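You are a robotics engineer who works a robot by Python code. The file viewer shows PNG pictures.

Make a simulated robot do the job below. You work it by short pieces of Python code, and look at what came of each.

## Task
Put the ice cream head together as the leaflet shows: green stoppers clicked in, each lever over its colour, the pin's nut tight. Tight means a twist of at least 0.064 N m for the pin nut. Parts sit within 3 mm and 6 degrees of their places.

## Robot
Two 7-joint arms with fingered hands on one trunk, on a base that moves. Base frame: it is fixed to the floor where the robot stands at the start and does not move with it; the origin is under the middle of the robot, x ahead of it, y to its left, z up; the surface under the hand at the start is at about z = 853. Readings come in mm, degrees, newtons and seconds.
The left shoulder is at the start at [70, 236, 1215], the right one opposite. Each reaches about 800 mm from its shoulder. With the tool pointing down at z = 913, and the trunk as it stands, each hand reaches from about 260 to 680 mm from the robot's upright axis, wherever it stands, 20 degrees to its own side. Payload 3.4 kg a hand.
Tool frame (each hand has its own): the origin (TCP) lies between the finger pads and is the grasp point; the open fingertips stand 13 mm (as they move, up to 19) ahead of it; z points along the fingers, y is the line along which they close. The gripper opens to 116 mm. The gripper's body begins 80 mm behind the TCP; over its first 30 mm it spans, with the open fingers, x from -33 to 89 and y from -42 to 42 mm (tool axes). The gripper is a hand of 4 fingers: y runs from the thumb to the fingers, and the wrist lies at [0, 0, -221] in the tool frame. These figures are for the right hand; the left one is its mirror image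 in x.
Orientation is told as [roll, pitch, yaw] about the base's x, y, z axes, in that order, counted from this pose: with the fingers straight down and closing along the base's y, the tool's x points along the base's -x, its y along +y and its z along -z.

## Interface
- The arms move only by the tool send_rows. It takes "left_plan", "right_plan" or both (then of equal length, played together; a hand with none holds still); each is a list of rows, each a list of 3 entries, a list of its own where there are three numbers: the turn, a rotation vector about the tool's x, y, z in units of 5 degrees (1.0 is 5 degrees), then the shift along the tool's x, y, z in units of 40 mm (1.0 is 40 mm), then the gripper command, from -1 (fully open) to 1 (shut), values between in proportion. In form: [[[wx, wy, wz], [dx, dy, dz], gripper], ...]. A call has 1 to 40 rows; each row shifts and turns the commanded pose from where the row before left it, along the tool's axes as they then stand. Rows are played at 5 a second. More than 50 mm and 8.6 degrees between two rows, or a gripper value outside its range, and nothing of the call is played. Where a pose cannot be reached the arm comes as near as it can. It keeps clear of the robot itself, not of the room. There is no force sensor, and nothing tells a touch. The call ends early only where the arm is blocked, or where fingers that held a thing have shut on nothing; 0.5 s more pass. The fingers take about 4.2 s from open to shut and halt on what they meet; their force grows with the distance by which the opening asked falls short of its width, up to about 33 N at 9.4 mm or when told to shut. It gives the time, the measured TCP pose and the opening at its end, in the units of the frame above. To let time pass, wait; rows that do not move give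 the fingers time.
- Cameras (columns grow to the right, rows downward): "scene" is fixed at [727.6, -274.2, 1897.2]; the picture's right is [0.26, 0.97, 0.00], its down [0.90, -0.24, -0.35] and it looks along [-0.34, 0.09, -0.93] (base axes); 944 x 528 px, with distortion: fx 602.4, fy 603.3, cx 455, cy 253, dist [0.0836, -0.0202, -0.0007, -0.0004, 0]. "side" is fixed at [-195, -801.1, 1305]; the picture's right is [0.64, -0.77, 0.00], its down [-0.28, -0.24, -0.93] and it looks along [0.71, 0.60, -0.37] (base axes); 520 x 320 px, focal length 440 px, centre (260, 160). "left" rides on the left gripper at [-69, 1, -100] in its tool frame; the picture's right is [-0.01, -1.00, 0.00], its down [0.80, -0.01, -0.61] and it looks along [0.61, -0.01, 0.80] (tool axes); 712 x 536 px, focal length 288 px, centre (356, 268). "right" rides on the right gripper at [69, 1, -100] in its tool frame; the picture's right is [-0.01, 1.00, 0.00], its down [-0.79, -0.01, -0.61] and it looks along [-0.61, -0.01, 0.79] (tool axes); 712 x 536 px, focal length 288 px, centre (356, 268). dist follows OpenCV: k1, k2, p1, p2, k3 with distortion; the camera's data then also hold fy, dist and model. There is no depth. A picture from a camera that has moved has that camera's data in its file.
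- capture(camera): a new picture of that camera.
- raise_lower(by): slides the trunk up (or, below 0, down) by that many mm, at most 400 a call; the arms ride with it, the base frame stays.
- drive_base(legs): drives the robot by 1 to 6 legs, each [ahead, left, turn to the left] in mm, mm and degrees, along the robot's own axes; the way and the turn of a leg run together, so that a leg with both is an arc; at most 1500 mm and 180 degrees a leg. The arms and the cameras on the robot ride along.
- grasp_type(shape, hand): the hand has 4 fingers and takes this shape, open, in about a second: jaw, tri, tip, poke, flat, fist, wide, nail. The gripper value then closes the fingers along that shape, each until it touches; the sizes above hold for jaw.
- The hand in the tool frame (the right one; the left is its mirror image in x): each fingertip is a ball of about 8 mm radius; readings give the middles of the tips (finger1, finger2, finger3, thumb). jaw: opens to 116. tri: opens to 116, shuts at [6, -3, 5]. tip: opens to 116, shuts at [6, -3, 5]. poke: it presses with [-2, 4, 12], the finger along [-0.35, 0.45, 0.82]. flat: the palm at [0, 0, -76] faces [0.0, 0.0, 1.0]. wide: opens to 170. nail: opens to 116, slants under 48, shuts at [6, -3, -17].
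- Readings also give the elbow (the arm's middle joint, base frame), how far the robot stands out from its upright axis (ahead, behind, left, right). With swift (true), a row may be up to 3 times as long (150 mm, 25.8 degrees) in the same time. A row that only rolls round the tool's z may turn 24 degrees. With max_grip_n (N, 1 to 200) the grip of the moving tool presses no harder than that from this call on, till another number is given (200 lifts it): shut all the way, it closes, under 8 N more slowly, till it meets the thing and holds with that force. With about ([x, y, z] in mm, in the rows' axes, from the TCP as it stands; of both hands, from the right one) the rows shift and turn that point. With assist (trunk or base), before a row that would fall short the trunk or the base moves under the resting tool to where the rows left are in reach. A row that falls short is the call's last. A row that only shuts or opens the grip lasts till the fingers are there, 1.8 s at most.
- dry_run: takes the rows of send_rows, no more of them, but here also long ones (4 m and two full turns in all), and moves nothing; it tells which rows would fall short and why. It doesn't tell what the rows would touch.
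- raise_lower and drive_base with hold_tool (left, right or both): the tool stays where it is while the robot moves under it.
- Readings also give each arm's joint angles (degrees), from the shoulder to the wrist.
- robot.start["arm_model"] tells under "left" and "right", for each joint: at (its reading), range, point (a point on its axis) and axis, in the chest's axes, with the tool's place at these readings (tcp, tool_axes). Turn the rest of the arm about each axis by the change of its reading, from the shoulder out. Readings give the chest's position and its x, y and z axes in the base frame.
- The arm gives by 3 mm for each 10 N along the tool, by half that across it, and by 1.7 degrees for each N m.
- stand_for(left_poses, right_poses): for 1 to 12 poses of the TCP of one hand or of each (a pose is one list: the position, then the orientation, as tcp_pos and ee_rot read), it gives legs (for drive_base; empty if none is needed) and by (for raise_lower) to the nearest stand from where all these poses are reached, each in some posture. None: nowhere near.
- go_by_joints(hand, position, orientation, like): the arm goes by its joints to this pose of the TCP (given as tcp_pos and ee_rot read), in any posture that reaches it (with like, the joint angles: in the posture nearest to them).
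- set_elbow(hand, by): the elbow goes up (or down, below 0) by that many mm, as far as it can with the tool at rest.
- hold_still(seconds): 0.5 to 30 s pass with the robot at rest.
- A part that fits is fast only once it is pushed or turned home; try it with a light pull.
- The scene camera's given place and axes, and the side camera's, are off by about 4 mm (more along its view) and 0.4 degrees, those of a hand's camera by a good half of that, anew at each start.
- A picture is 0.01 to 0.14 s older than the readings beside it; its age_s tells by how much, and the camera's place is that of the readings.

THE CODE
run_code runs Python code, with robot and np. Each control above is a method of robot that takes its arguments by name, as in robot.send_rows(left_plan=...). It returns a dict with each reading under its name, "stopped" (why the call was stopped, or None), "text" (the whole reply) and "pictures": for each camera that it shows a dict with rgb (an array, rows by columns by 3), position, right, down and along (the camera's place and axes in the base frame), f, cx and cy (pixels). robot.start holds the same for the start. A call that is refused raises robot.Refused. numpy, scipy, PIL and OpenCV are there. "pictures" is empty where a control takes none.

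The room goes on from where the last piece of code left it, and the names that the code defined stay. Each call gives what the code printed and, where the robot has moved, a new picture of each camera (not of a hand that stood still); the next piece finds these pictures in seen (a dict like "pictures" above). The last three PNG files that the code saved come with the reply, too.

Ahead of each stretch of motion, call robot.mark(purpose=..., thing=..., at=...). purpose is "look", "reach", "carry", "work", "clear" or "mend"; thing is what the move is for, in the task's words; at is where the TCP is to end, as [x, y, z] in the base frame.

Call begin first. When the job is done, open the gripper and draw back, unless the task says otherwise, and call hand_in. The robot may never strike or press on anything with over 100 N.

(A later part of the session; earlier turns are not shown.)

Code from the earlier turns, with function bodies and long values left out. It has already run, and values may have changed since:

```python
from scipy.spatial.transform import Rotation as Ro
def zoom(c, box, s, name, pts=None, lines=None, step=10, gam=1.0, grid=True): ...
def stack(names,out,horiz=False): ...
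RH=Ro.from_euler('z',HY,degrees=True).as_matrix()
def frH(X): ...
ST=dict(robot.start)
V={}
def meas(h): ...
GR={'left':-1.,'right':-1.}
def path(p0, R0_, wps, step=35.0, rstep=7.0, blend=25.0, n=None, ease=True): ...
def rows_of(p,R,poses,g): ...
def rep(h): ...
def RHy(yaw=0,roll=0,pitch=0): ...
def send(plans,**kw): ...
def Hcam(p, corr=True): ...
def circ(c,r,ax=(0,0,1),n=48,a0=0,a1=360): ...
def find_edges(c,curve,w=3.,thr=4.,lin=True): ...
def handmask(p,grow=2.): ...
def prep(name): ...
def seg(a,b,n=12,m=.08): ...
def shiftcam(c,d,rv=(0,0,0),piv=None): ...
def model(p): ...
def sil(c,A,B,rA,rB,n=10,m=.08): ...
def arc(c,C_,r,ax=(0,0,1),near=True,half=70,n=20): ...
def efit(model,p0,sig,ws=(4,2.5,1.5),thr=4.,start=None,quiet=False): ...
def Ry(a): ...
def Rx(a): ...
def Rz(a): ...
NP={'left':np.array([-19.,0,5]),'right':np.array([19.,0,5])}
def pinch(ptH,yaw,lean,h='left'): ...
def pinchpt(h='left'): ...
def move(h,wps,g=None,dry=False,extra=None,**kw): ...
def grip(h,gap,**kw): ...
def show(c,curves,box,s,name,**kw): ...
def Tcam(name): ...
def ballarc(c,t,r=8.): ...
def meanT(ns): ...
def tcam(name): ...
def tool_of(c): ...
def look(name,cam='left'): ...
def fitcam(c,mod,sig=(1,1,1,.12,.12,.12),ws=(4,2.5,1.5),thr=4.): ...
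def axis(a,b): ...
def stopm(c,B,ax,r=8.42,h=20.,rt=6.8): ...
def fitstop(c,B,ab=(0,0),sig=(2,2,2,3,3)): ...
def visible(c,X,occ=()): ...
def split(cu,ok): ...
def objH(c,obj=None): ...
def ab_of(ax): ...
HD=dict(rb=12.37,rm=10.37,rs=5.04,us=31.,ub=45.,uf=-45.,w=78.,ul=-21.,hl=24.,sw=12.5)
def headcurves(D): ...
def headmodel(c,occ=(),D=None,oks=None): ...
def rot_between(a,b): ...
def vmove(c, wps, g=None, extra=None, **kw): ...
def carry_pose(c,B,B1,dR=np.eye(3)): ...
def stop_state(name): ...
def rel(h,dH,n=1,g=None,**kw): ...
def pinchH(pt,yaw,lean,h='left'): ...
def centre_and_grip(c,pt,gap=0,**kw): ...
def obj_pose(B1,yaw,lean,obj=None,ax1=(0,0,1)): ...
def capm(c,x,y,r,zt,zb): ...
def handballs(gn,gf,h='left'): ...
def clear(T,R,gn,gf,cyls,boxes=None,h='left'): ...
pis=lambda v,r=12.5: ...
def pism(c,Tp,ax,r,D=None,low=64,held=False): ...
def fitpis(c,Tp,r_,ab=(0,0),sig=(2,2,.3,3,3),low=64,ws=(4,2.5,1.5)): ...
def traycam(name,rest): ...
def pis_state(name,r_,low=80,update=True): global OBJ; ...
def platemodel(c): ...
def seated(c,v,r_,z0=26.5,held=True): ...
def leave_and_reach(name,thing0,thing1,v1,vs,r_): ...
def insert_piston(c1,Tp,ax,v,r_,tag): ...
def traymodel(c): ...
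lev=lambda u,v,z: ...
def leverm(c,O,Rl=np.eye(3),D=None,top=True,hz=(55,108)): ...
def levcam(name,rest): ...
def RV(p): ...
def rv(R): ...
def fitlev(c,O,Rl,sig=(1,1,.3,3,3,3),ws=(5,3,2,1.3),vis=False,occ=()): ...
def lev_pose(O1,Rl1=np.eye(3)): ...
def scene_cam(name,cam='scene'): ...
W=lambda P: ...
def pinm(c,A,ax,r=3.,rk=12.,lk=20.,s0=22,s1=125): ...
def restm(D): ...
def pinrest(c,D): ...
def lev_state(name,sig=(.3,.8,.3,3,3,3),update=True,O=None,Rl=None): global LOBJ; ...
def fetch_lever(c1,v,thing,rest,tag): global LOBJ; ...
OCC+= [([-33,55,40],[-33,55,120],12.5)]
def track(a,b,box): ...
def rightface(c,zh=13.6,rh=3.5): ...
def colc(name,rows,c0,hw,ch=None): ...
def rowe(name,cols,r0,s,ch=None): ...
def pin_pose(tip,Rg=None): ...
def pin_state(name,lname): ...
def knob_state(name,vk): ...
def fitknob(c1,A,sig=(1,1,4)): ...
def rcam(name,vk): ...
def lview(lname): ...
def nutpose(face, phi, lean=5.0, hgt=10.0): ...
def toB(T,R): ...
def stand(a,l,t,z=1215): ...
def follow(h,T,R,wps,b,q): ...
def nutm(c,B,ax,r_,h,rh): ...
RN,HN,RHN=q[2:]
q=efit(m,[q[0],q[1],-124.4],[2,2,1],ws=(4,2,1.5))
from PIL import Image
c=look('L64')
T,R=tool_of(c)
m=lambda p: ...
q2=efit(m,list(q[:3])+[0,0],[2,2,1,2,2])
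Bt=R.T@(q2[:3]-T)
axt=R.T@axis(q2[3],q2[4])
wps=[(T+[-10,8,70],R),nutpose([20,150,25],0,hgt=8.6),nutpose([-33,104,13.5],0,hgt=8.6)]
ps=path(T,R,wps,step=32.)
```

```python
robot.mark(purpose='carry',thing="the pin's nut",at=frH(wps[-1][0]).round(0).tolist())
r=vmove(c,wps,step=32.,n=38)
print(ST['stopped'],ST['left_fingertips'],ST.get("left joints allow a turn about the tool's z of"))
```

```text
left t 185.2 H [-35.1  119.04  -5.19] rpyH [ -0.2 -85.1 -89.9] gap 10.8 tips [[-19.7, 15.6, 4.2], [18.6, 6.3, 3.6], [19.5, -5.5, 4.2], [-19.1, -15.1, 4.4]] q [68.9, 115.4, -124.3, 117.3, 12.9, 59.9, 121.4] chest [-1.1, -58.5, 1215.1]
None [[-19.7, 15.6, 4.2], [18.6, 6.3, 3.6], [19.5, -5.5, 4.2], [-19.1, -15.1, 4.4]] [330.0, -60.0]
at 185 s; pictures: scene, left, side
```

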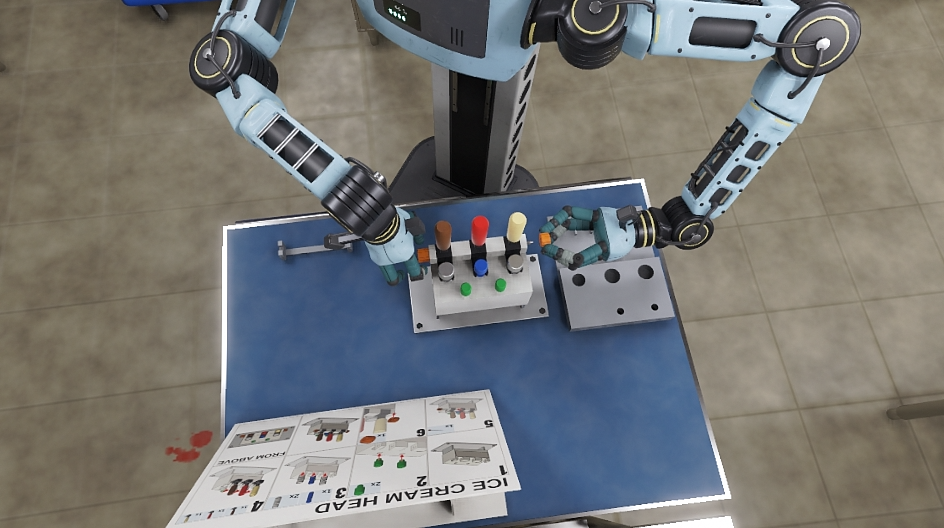

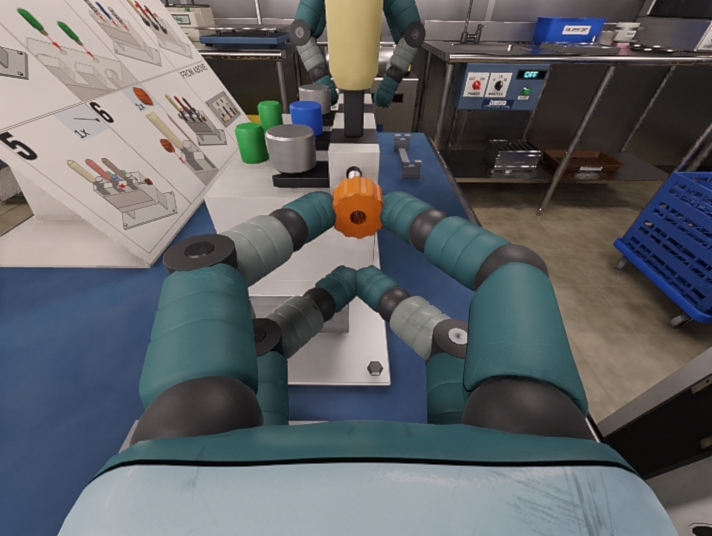

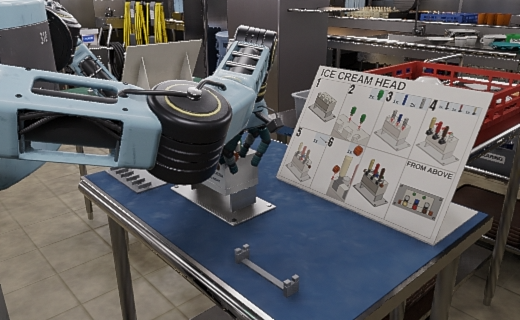

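```python
c0=look('L65')
print(HD)
T,R=tool_of(c0); B=T+R@Bt; ax=R@axt; print(B,ax)
occ=list(OCC)+[(B,B+ax*HN,12.5),(np.array([-33,78,13.5]),np.array([-33,92,13.5]),3.5)]
c=fitcam(c0,lambda c:headmodel(c,occ),sig=(1.5,1.5,1.5,.2,.2,.2),ws=(4,2.5,1.5),thr=2.5)
T,R=tool_of(c); B=T+R@Bt; ax=R@axt; print(B,ax)
show(c,headmodel(c,occ)+nutm(c,B,ax,RN,HN,RHN)+[circ([-33,78,13.5],3.36,[0,1,0],30)],(190,100,430,400),4,'a.png')
show(c,[],(310,130,410,250),9,'b.png')
print(track('L64','L65',(340,182,376,234)))
```

```text
{'rb': 12.55, 'rm': 10.55, 'rs': 5.22, 'us': 31.0, 'ub': 45.0, 'uf': -45.0, 'w': 78.0, 'ul': -20.9, 'hl': 23.95, 'sw': 12.5}
[-35.71 102.83  14.19] [ 0.02  1.   -0.01]
  fit n 62 med|r| 0.18 px sd [0.38 0.37 0.42 0.15 0.1  0.13]
  cam shift [ 0.79  0.87 -0.16  0.08 -0.08  0.02]
[-34.81 103.79  13.87] [ 0.02  1.   -0.01]
(array([ 0.62, -0.62]), 0.42)
at 185 s; pictures: a.png, b.png
```

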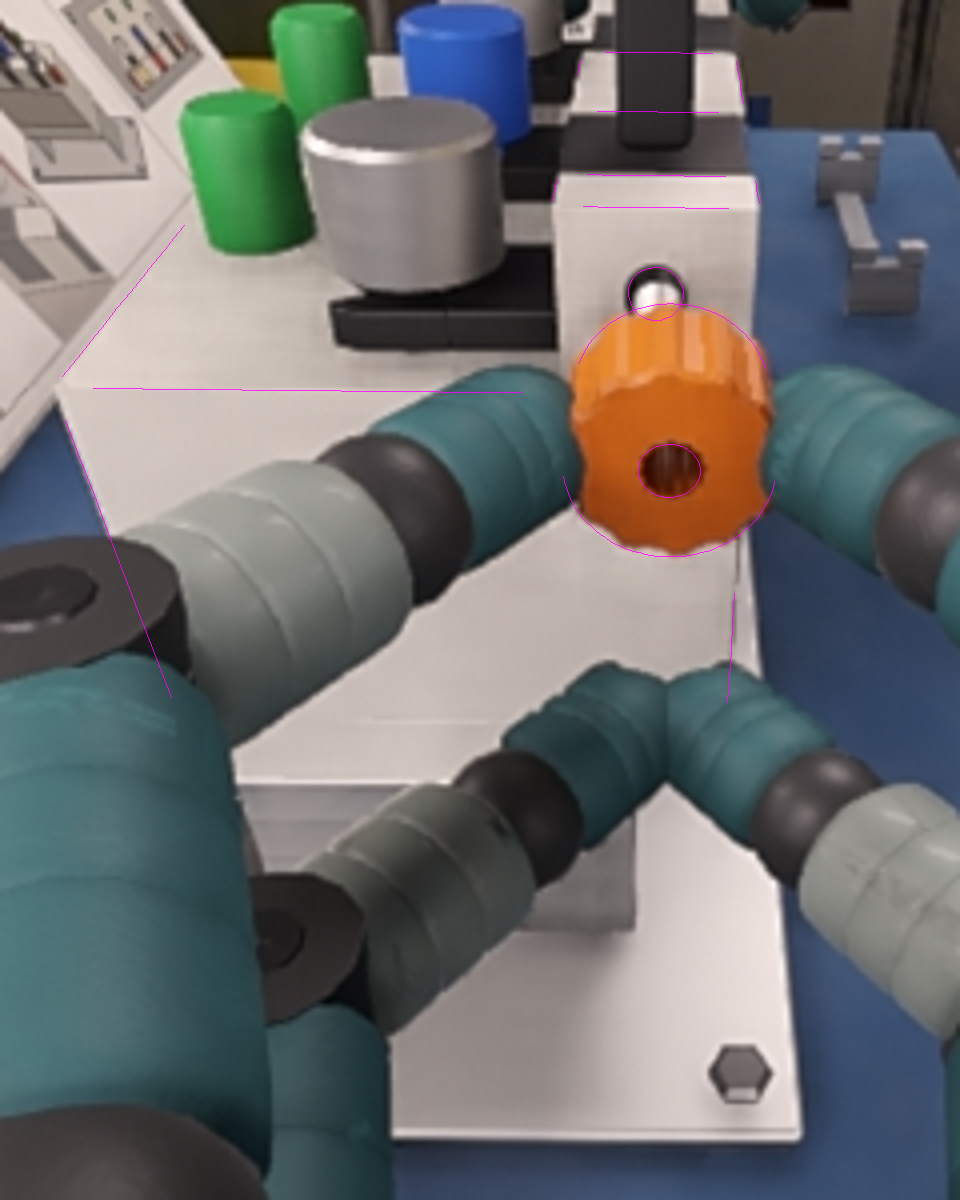

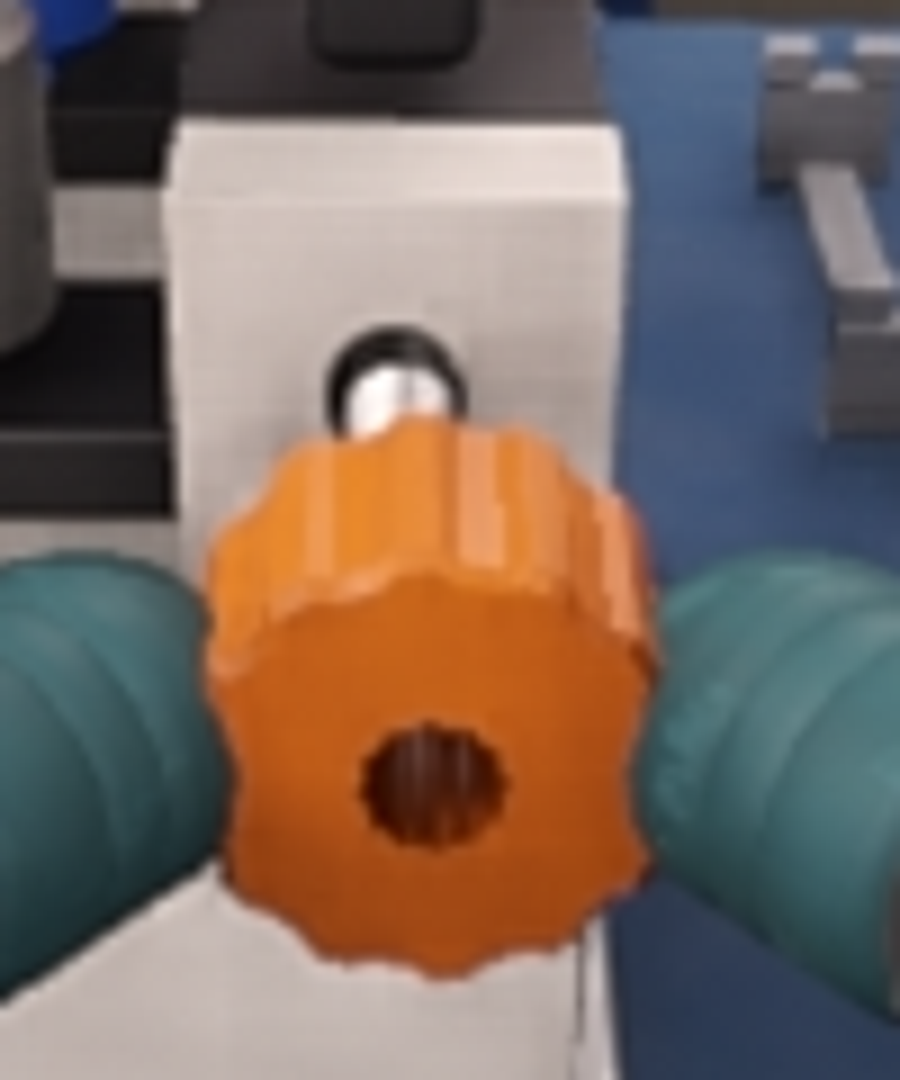

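```python
def fitnut(c,Bt,axt,sig=(1,1,1,1,1)):
    T,R=tool_of(c); cc=dict(c); cc['mask']=None
    B=T+R@Bt; ax=R@axt
    m=lambda p:[(cc,cu) for cu in nutm(cc,B+p[:3],Ro.from_rotvec(R@np.radians([p[3],p[4],0])).apply(ax),RN,HN,RHN)]
    p=efit(m,[0]*5,sig,ws=(2.5,1.5))
    B1=B+p[:3]; a1=Ro.from_rotvec(R@np.radians([p[3],p[4],0])).apply(ax)
    print('  nut',B1,a1.round(3).tolist(),'change',p,'in tool',R.T@(B1-T),(R.T@a1).round(3).tolist()); return B1,a1
B,ax=fitnut(c,Bt,axt)
T,R=tool_of(c)
Bt=0.5*(Bt+R.T@(B-T)); axt=axt+R.T@ax; axt/=np.linalg.norm(axt); B=T+R@Bt; ax=R@axt; print(B,ax)
robot.mark(purpose='reach',thing="the pin's knob (hold it for the nut)",at=list(ST['right_tcp_pos']))
grip('right',0,max_grip_n=20)
dR=rot_between(ax,np.array([0,1.,0]))
wps=[carry_pose(c,B,[-33,96,13.3],dR),carry_pose(c,B,[-33,90,13.3],dR)]
robot.mark(purpose='carry',thing="the pin's nut",at=frH(wps[-1][0]).round(0).tolist())
vmove(c,wps,step=4.,blend=2.,n=5)
def nview(name,s=5):
    c0=look(name); T,R=tool_of(c0); B=T+R@Bt; ax=R@axt
    occ=[(B,B+ax*HN,12.5),(np.array([-33,78,13.5]),np.array([-33,92,13.5]),3.5)]
    c=fitcam(c0,lambda c:headmodel(c,occ),sig=(1.5,1.5,1.5,.2,.2,.2),ws=(4,2.5,1.5),thr=2.5)
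    B,ax=fitnut(c,Bt,axt)
    show(c,headmodel(c,occ)+nutm(c,B,ax,RN,HN,RHN),(250,90,460,290),s,'a.png')
    return c,B,ax
c,B,ax=nview('L66')
```

```text
fit n 118 med|r| 0.41 px sd [0.12 0.35 0.2  0.57 0.57]
  nut [-34.93 103.03  13.47] [0.006, 1.0, -0.003] change [-0.12 -0.75 -0.4  -0.52  0.34] in tool [-19.56   0.42  14.32] [0.089, 0.005, -0.996]
[-34.87 103.41  13.67] [ 0.01  1.   -0.01]
right t 187.4 H [ -33.18 -108.6    12.51] rpyH [ -0.2 -13.2  90.1] gap 6.7 tips [[19.5, 6.9, 3.8], [-18.9, 15.2, 3.8], [-18.8, -16.3, 5.4], [19.4, -5.8, 2.7]] q [74.8, -2.2, -73.4, 75.6, -99.3, 93.6, 39.8] chest [-1.0, -58.5, 1215.1]
left t 189.0 H [-33.68 107.23  -5.69] rpyH [ -0.8 -84.6 -88.5] gap 10.8 tips [[-19.7, 15.6, 4.2], [18.6, 6.3, 3.6], [19.5, -5.5, 4.2], [-19.1, -15.1, 4.4]] q [69.2, 114.6, -124.3, 119.2, 14.0, 56.6, 120.8] chest [-1.0, -58.5, 1215.1]
  fit n 58 med|r| 0.18 px sd [0.34 0.34 0.37 0.14 0.09 0.12]
  cam shift [ 0.3  -0.48 -0.45 -0.07 -0.11 -0.01]
  fit n 117 med|r| 0.44 px sd [0.12 0.36 0.21 0.56 0.58]
  nut [-33.72  89.52  12.38] [-0.011, 1.0, 0.008] change [-0.26 -0.36 -0.27 -0.6   0.38] in tool [-19.49   0.21  14.32] [0.085, -0.001, -0.996]
at 189 s; pictures: scene, right, left, side, a.png
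```

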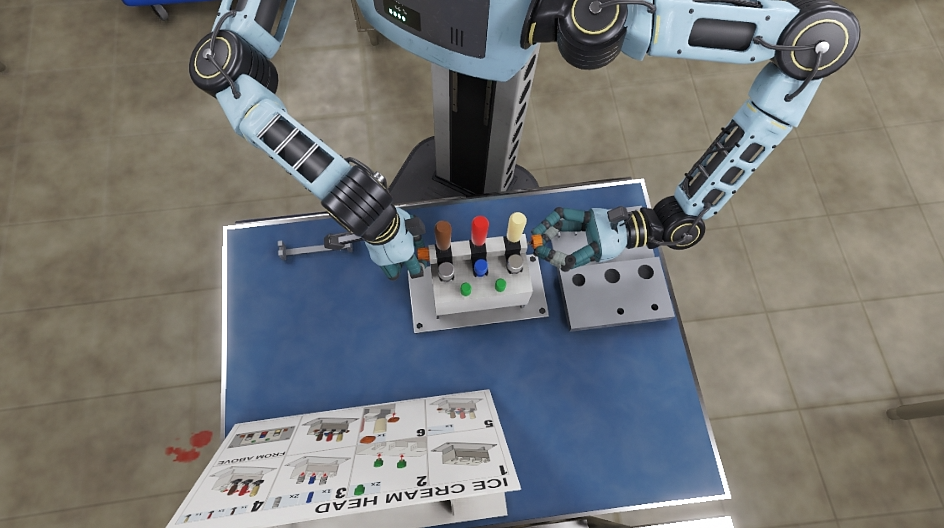

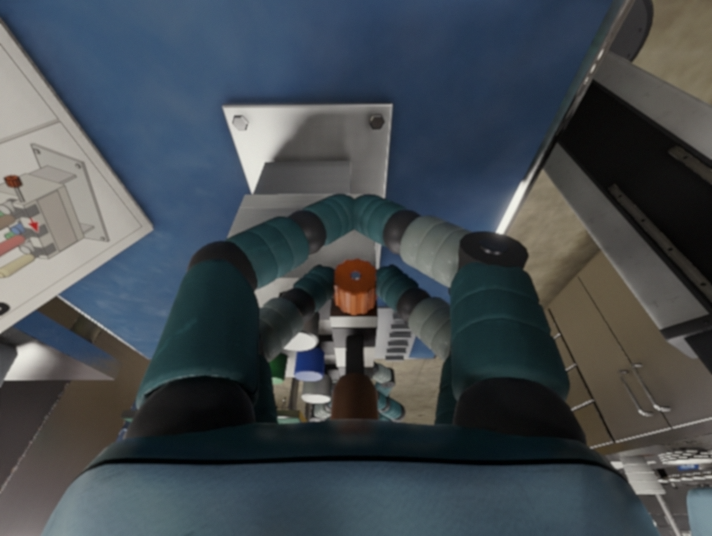

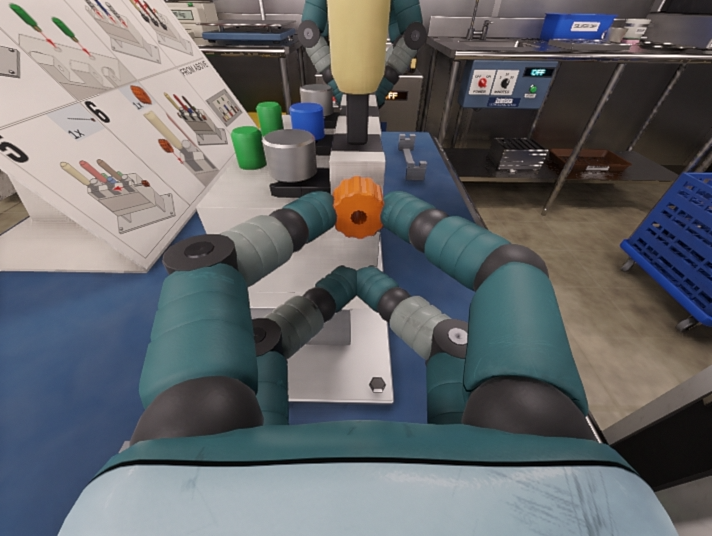

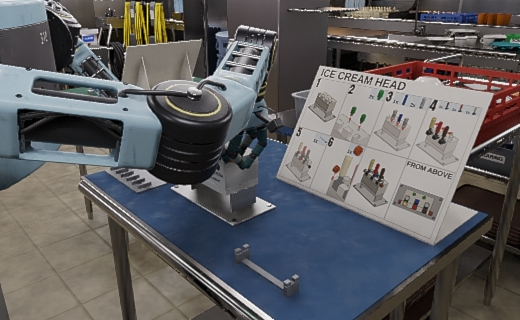

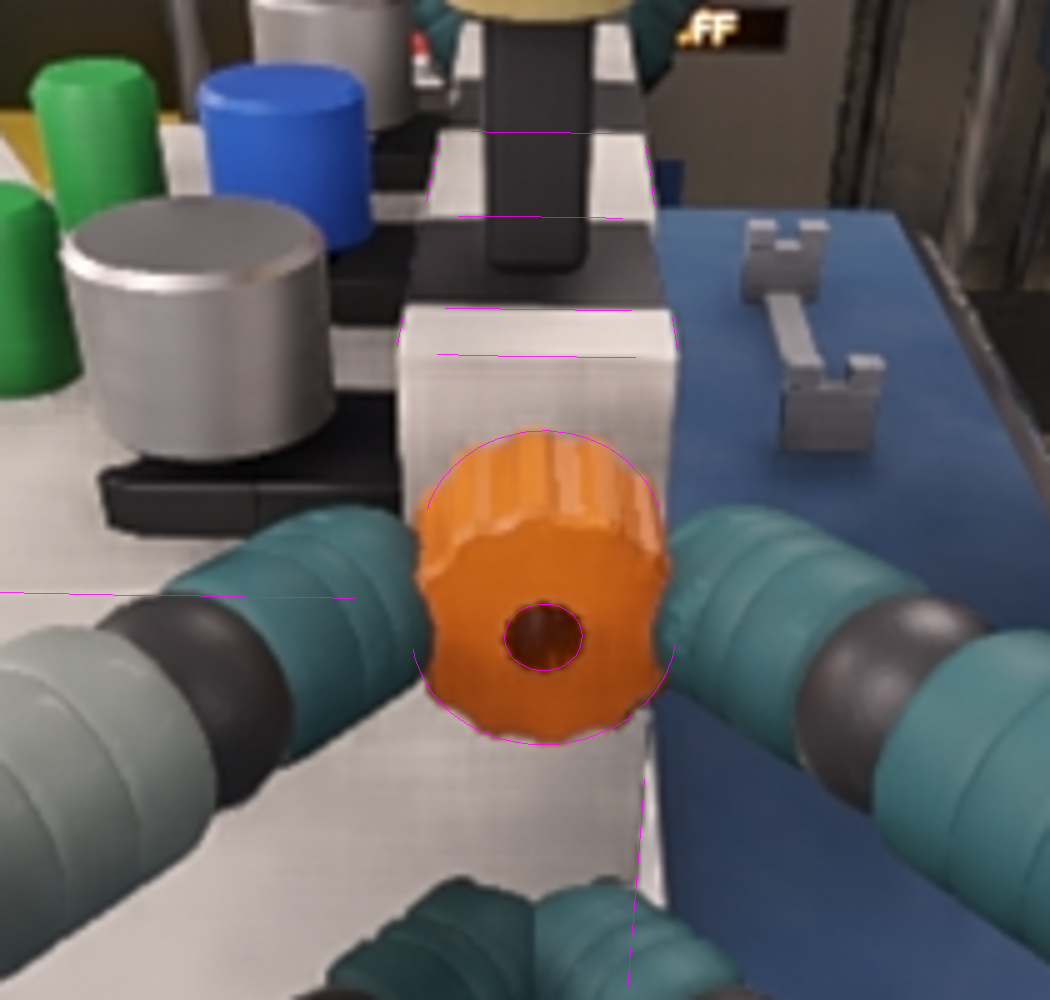

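```python
cr=rcam('R66',-78.2)
def knobm(c,p):
    A=np.array(p[:3]); ax=np.array([0,-1.,0])
    return [arc(c,A+18*ax,10.7,ax,near=False,half=80,n=40),arc(c,A,10.7,ax,half=70,n=40)]
cc=dict(cr); cc['mask']=None
pk=efit(lambda p:[(cc,x) for x in knobm(cc,p)],[-33,-78.2,13.3],[1,1,.3],ws=(3,2)); print(pk)
show(cr,knobm(cc,pk)+rightface(cr,13.5,3.36)[1:],(290,230,430,350),7,'b.png')
print([k for k in V if k.startswith('R')][-6:])
```

```text
fit n 68 med|r| 0.15 px sd [0.28 0.35 0.18 0.09 0.06 0.08]
  cam shift [-0.47 -0.85  1.65 -0.03  0.01 -0.03]
  tool [ -34.33 -110.55   13.49] [ -0.18 -13.18  90.12]
  fit n 80 med|r| 0.53 px sd [0.09 0.29 0.22]
[-34.1  -78.35  13.22]
['R12', 'R13', 'R14', 'R15', 'R16', 'R66']
at 191 s; pictures: b.png
```

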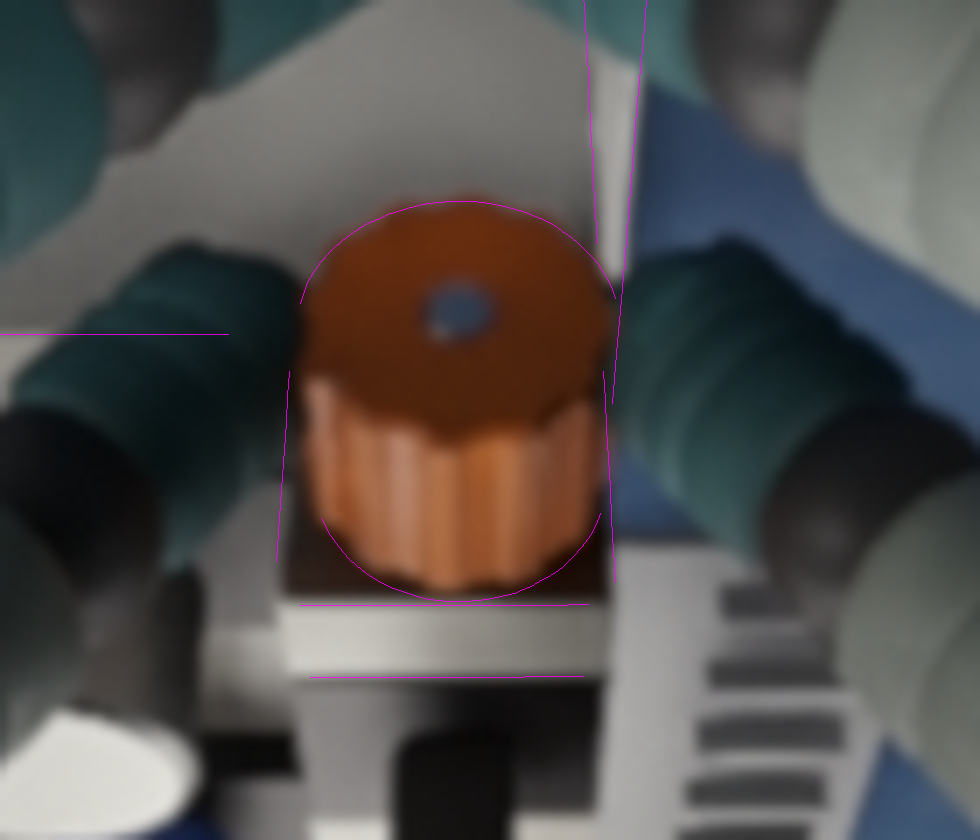

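```python
def relrows(h,ds,g=None):
    p,R=meas(h); return [[[0,0,0],(R.T@RH@np.array(d,float)/40).tolist(),GR[h] if g is None else g] for d in ds]
T,R=tool_of(c); Bt=0.5*(Bt+R.T@(B-T)); axt=axt+R.T@ax; axt/=np.linalg.norm(axt)
robot.mark(purpose='carry',thing="the pin's nut",at=frH(T+[.7,-6,.8]).round(0).tolist())
send({'left':relrows('left',[[.6,-1,.8],[0.1,-1.7,0],[0,-1.7,0],[0,-1.6,0]]),'right':relrows('right',[[.6,.4,0],[.3,.3,0],[0,0,0],[0,0,0]])})
c,B,ax=nview('L67')
def kview(name):
    cr=rcam(name,-78.2); cc=dict(cr); cc['mask']=None
    km=lambda p:[(cc,arc(cc,np.array([p[0],p[1]-18,13.3]),10.7,[0,-1,0],near=False,half=80,n=40))]
    pk=efit(km,[-33,-78.2],[2,2],ws=(3,2),quiet=True); print('  knob u,v',pk)
    show(cr,[],(290,230,430,350),6,'b.png'); return cr
cr=kview('R67')
for nm in ['R16','R66']: print(nm,track(nm,'R67',(343,266,367,308)),track(nm,'R67',(330,316,380,335)))
```

```text
left t 192.7 H [-34.4   99.96  -6.59] rpyH [ -0.6 -84.7 -88.8] gap 10.4 tips [[-19.0, 15.4, 4.2], [18.6, 6.3, 3.6], [19.5, -5.5, 4.2], [-18.1, -14.7, 3.7]] q [69.4, 113.9, -124.3, 119.8, 14.6, 55.4, 120.4] chest [-1.2, -58.7, 1215.1]
right t 192.7 H [ -32.96 -109.48   13.61] rpyH [ -0.2 -13.2  90.2] gap 10.4 tips [[18.2, 5.1, 1.1], [-19.2, 16.1, 4.9], [-18.8, -15.1, 4.9], [18.4, -6.4, 2.0]] q [74.9, -2.5, -73.4, 75.1, -99.2, 93.6, 39.6] chest [-1.2, -58.7, 1215.1]
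  fit n 52 med|r| 0.19 px sd [0.34 0.36 0.41 0.17 0.1  0.12]
  cam shift [-0.35  0.67 -0.45 -0.   -0.1   0.04]
  fit n 117 med|r| 0.41 px sd [0.12 0.35 0.21 0.55 0.57]
  nut [-33.69  82.84  12.31] [-0.019, 1.0, -0.003] change [-0.23 -0.52 -0.4  -0.81 -0.39] in tool [-19.26   0.12  14.68] [0.095, -0.01, -0.995]
  fit n 67 med|r| 0.15 px sd [0.3  0.35 0.2  0.09 0.06 0.08]
  cam shift [-1.74 -0.63  1.28 -0.02 -0.01  0.05]
  tool [ -32.92 -109.92   13.45] [ -0.13 -13.13  90.11]
  knob u,v [-33.48 -77.96]
R16 (array([-3.25,  7.62]), 0.67) (array([-3.25,  0.  ]), 0.86)
R66 (array([0.88, 0.25]), 0.98) (array([ 2.5, -0.5]), 1.0)
at 193 s; pictures: scene, left, side, a.png, b.png
```

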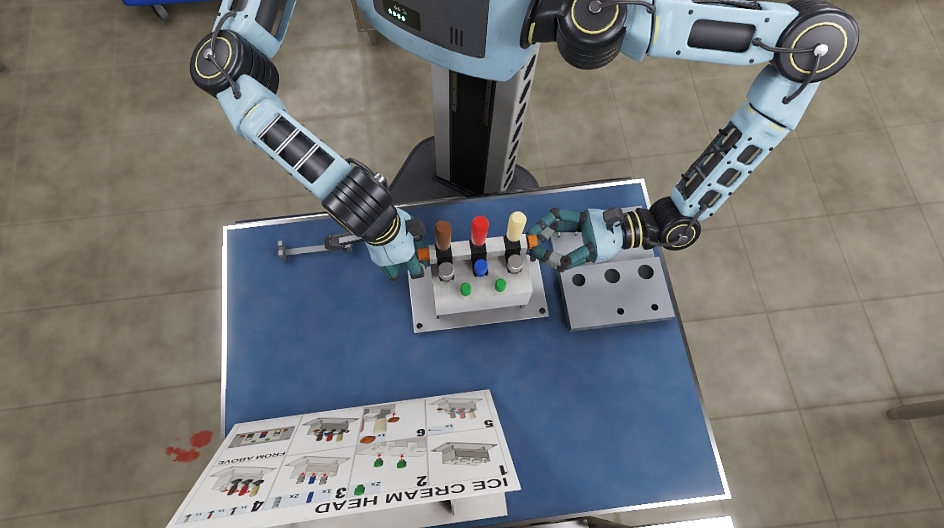

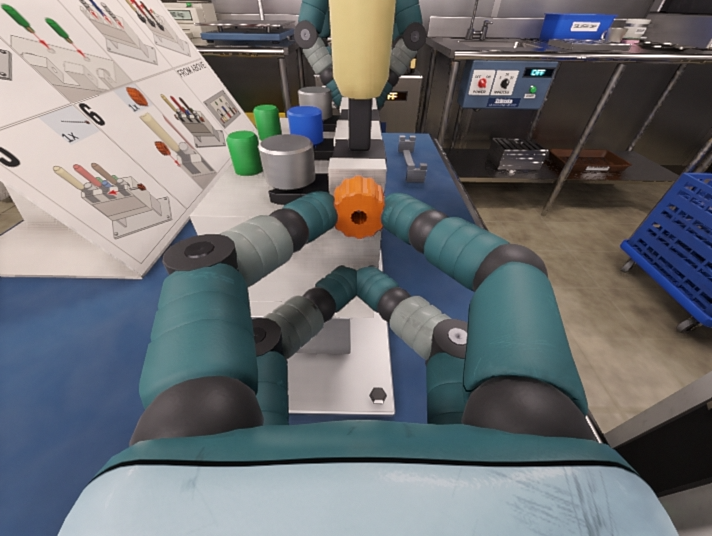

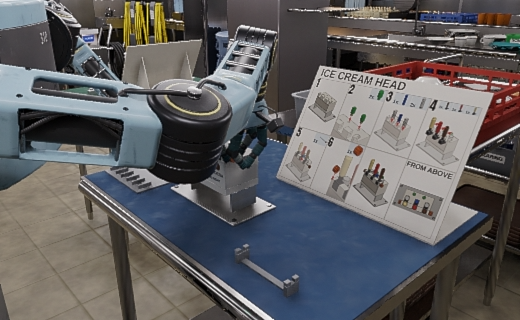

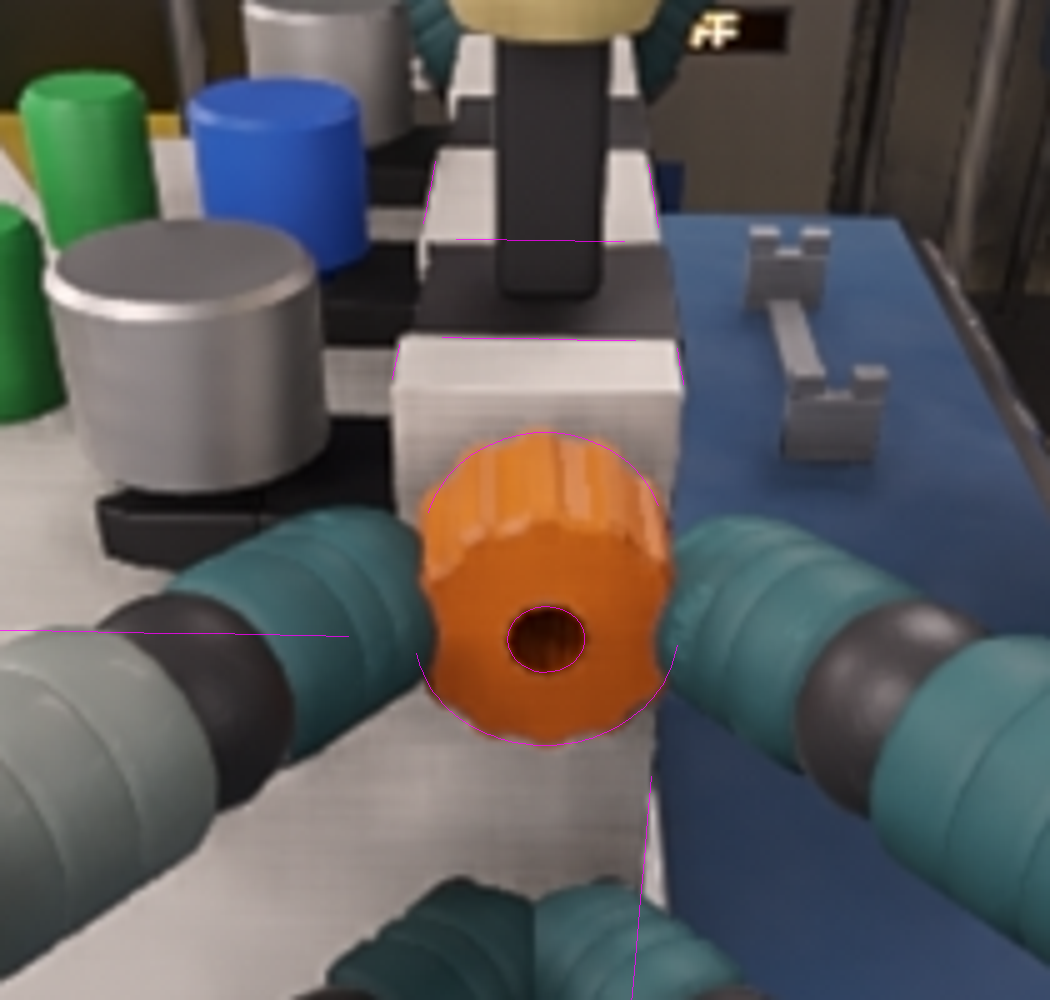

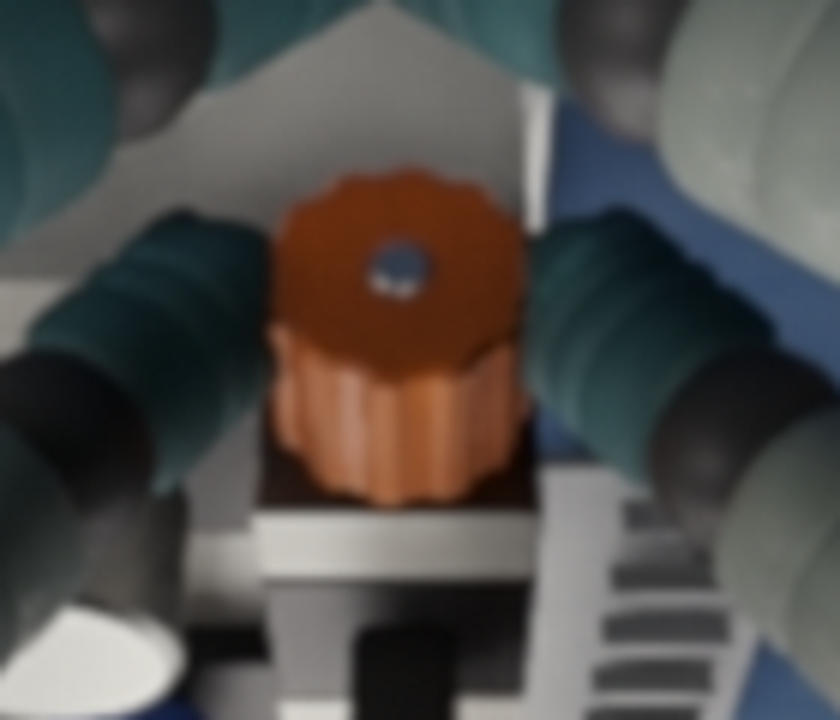

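```python
T,R=tool_of(c); Tprev=T.copy()
robot.mark(purpose='carry',thing="the pin's nut",at=frH(T+[.4,-3,.5]).round(0).tolist())
send({'left':relrows('left',[[.4,-1.5,.5],[0,-1.5,0]])})
c,B,ax=nview('L68'); T,R=tool_of(c); print('tool moved',T-Tprev)
cr=kview('R68')
print(track('R67','R68',(343,266,367,308)),track('R67','R68',(330,316,380,335)))
print(track('L67','L68',(345,200,373,230)),track('L67','L68',(325,135,390,170)))
```

```text
left t 194.4 H [-32.79  98.57  -4.19] rpyH [ -1.  -84.7 -88.6] gap 10.4 tips [[-19.0, 15.4, 4.2], [18.6, 6.3, 3.6], [19.5, -5.5, 4.2], [-18.1, -14.7, 3.7]] q [69.4, 113.8, -124.1, 120.0, 14.6, 55.1, 120.5] chest [-1.0, -58.6, 1215.1]
  fit n 48 med|r| 0.15 px sd [0.33 0.52 0.44 0.17 0.12 0.12]
  cam shift [ 0.71  0.92 -0.19 -0.01 -0.11  0.01]
  fit n 117 med|r| 0.41 px sd [0.11 0.36 0.21 0.54 0.56]
  nut [-33.4   81.54  12.74] [-0.012, 1.0, 0.0] change [-0.14 -0.25 -0.76 -0.39 -0.15] in tool [-18.87   0.2   14.44] [0.091, -0.003, -0.996]
tool moved [ 0.2  -1.59  0.77]
  fit n 68 med|r| 0.21 px sd [0.3  0.35 0.2  0.09 0.07 0.08]
  cam shift [-1.74 -0.72  1.29 -0.03 -0.01  0.02]
  tool [ -32.64 -110.32   13.72] [ -0.15 -13.11  90.04]
  knob u,v [-33.05 -79.08]
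(array([-0.12, -1.5 ]), 0.99) (array([0.5, 0. ]), 1.0)
(array([-0.5 ,  1.12]), 0.99) (array([0.62, 3.25]), 0.99)
at 195 s; pictures: scene, side, a.png, b.png
```

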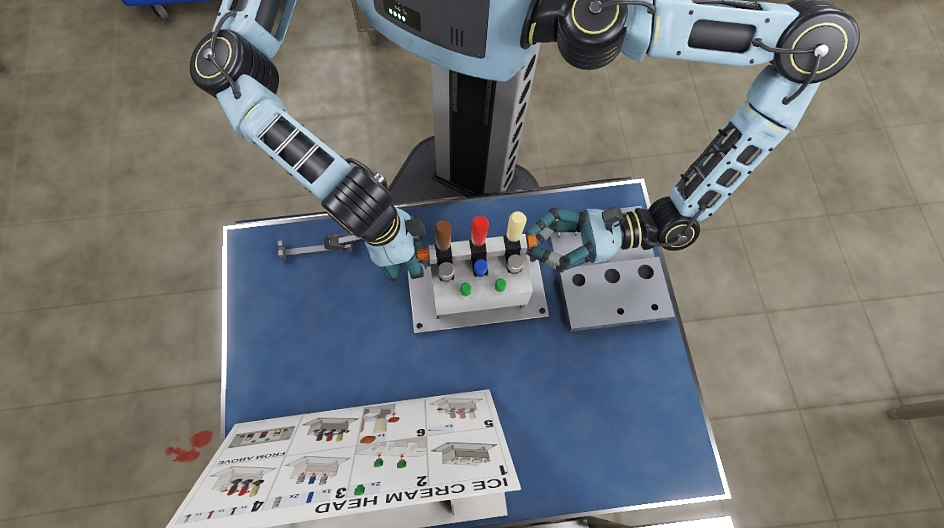

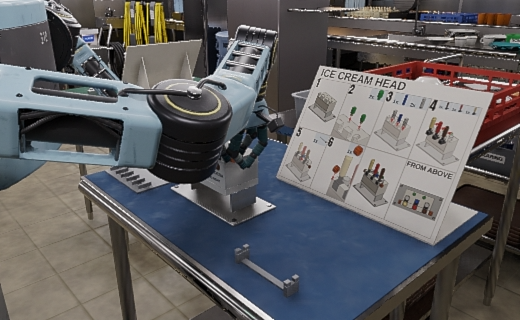

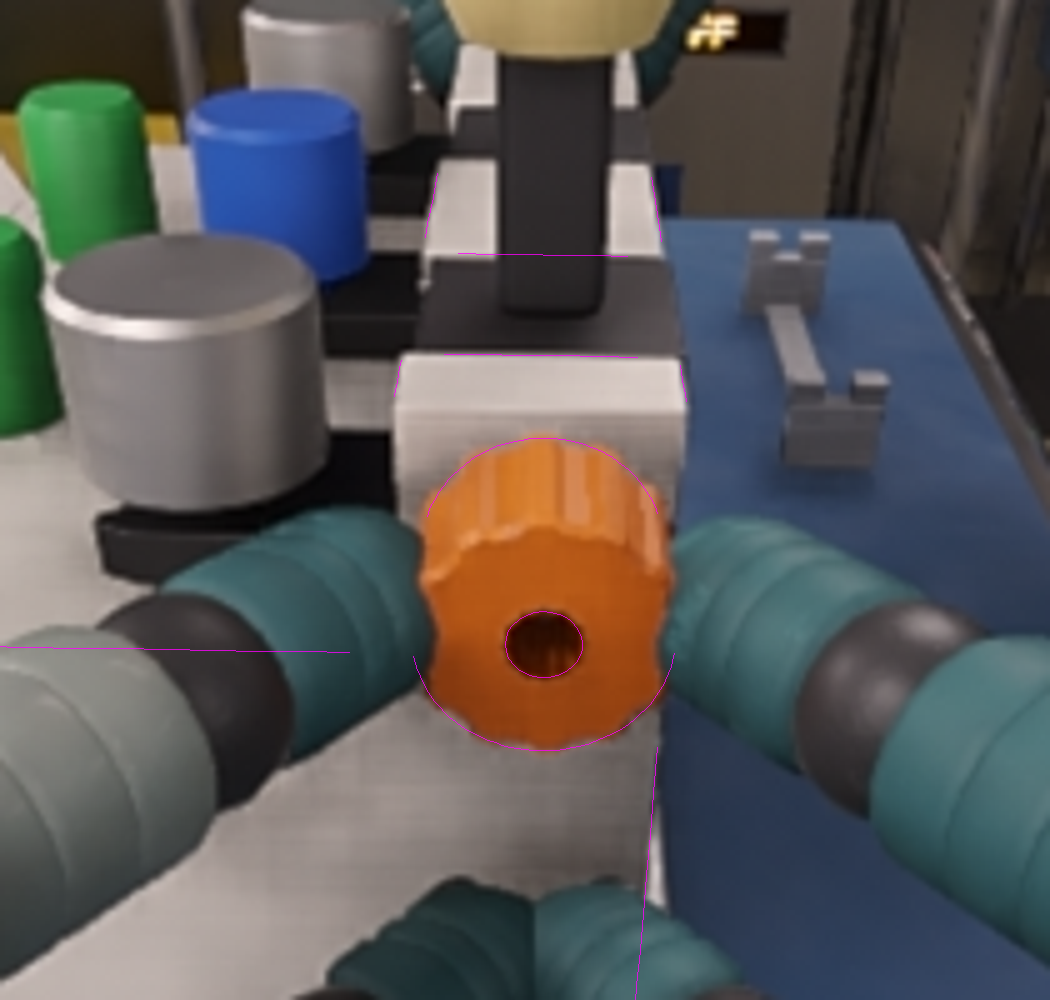

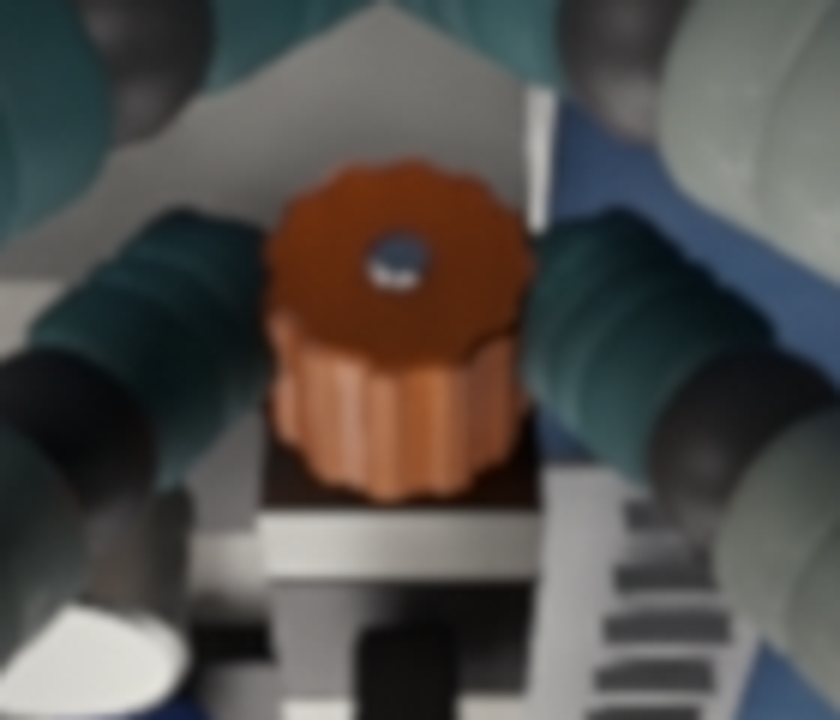

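```python
def screw_rows(c,ang,feed,A=(-33.2,0,13.2),corr=(0,0,0),step=8.2,g=None,h='left'):
    T,R=tool_of(c); A=np.array(A,float); n=int(np.ceil(abs(ang)/step)); ps=[]
    for i in range(1,n+1):
        Q=Ro.from_rotvec(np.radians(ang*i/n)*np.array([0,-1.,0])).as_matrix()
        ps.append((A+Q@(T-A)+[0,-feed*i/n,0]+np.array(corr)*min(1,i/4),Q@R))
    return rows_of(T,R,ps,GR[h] if g is None else g),ps[-1]
rows,pe=screw_rows(c,98,0.0); print(np.round(rows[0][0],2),np.round(rows[0][1],3),len(rows))
print(robot.dry_run(left_plan=screw_rows(c,320,2.0)[0])['text'])
robot.mark(purpose='work',thing="the pin's nut (screw it on)",at=frH(pe[0]).round(0).tolist())
send({'left':rows}); print(ST['stopped'])
c,B,ax=nview('L69'); T,R=tool_of(c); print('tool',T)
cr=kview('R69')
print(track('R68','R69',(343,266,367,308)),track('R68','R69',(330,316,380,335)))
```

```text
[-0.15 -0.02  1.63] [-0.    0.06  0.  ] 12
every row is in reach
left fingertips at the last pose, as now bent (base frame): [[429.0, -60.0, 982.0], [397.0, -52.0, 959.0], [389.0, -51.0, 966.0], [405.0, -57.0, 1001.0]]
left t 200.1 H [-13.99  95.39  16.21] rpyH [  91.2    8.  -174.7] gap 11.0 tips [[-19.2, 16.1, 4.3], [18.6, 6.3, 3.6], [19.5, -5.5, 4.2], [-18.5, -14.7, 4.1]] q [76.8, 114.9, -129.4, 119.3, 19.7, 57.5, 20.8] chest [-0.7, -59.5, 1214.5]
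None
  fit n 76 med|r| 0.18 px sd [0.36 0.58 0.26 0.07 0.12 0.07]
  cam shift [-0.53  0.46 -0.56  0.02 -0.13  0.06]
  fit n 118 med|r| 0.47 px sd [0.22 0.38 0.11 0.54 0.61]
  nut [-32.49  80.48  13.67] [-0.001, 1.0, -0.011] change [ 0.46 -0.48  0.02 -0.33 -0.24] in tool [-19.19   0.29  14.64] [0.093, -0.002, -0.996]
tool [-14.9   96.88  15.75]
  fit n 69 med|r| 0.23 px sd [0.3  0.35 0.2  0.09 0.06 0.08]
  cam shift [-1.78 -0.79  1.37 -0.01  0.    0.02]
  tool [ -32.92 -109.95   13.97] [ -0.13 -13.15  90.08]
  knob u,v [-33.7  -80.11]
(array([ 1.25, -2.5 ]), 0.98) (array([-0.62, -0.75]), 1.0)
at 201 s; pictures: scene, left, side, a.png, b.png
```

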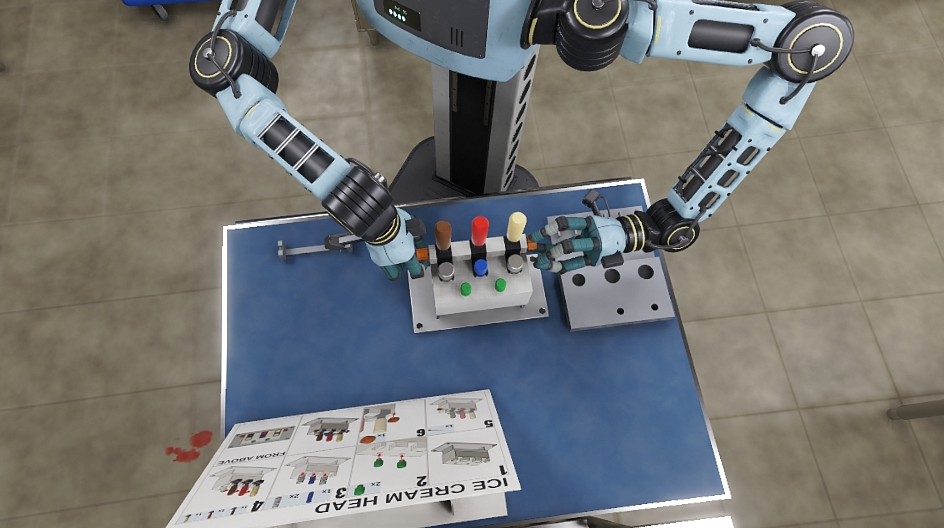

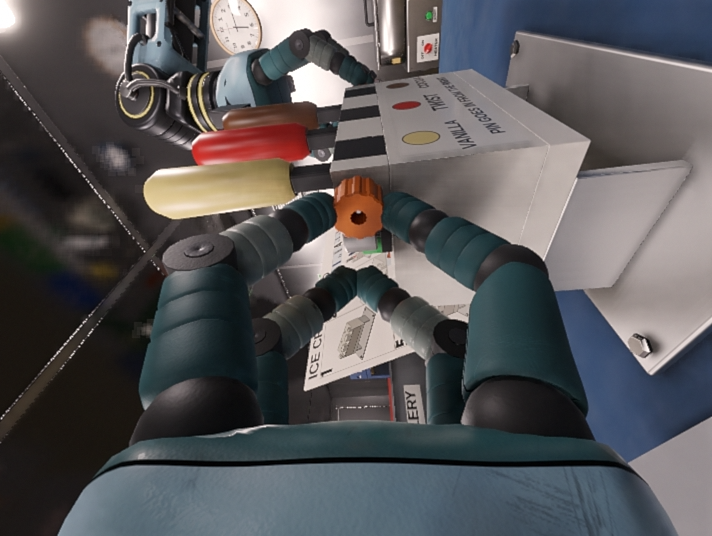

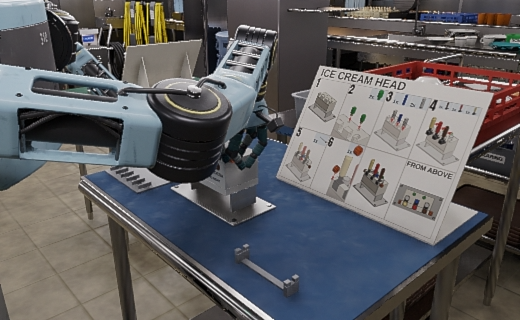

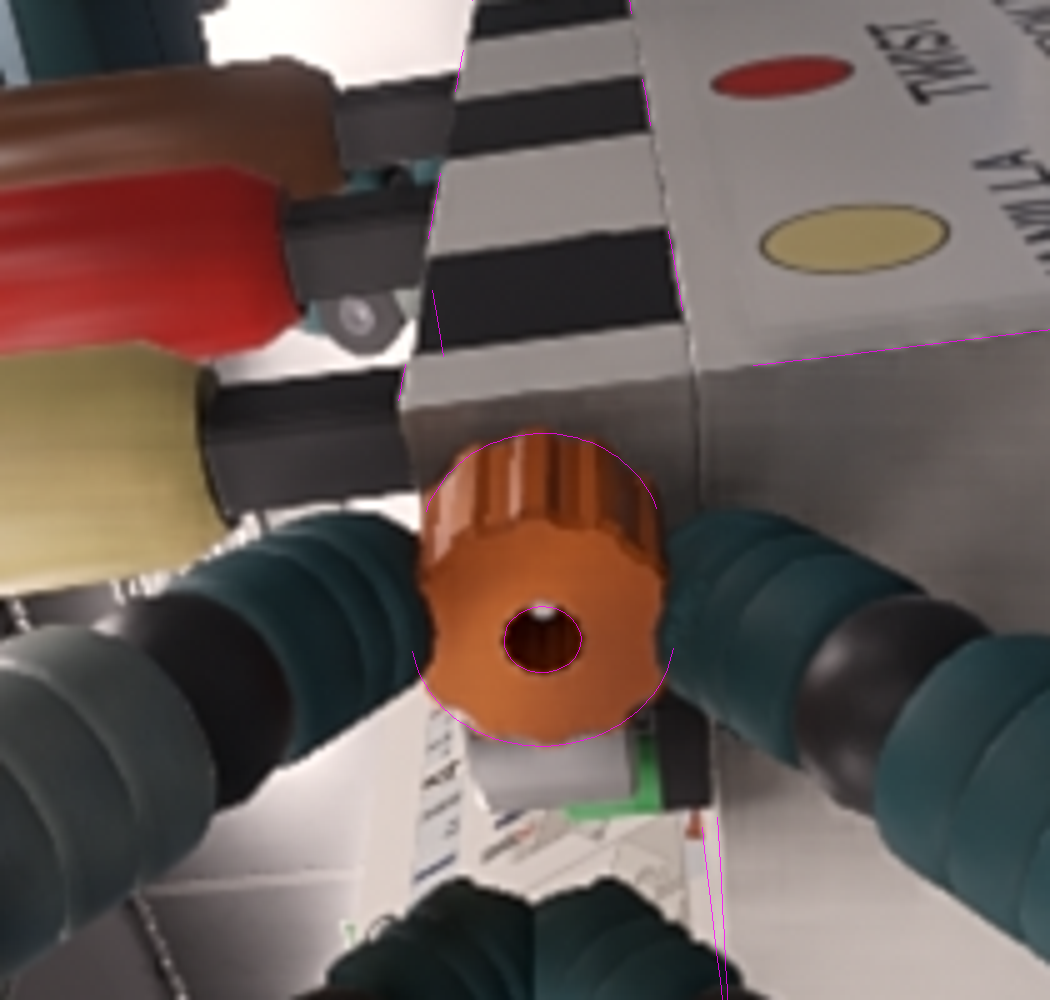

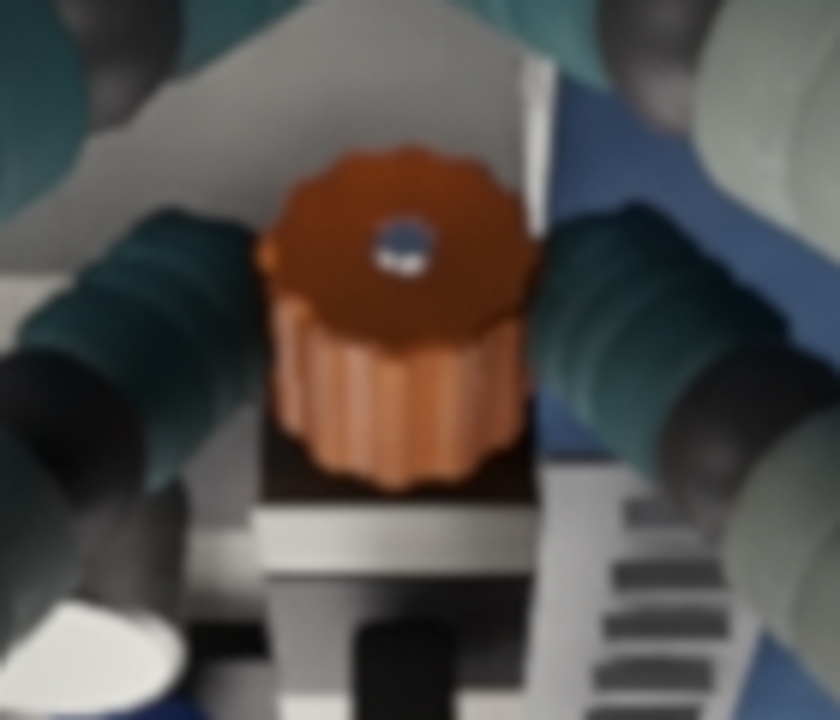

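```python
def holes(names,out='a.png'):
    fs=[]
    for nm in names:
        zoom(V[nm],(346,205,372,231),13,'t_'+nm+'.png',gam=.5,grid=False); fs.append('t_'+nm+'.png')
    stack(fs,out,True)
holes(['L66','L67','L68','L69'])
fs=[]
for nm in ['R67','R68','R69']:
    zoom(V[nm],(250,180,460,350),3,'t_'+nm+'.png',gam=.7,grid=False); fs.append('t_'+nm+'.png')
stack(fs,'b.png',True)
print(ST['right_fingertips'],ST["left joints allow a turn about the tool's z of"])
```

```text
[[18.2, 5.1, 1.1], [-19.0, 16.3, 4.1], [-19.7, -14.0, 3.4], [19.1, -5.7, 2.3]] [230.0, -160.0]
at 201 s; pictures: a.png, b.png
```

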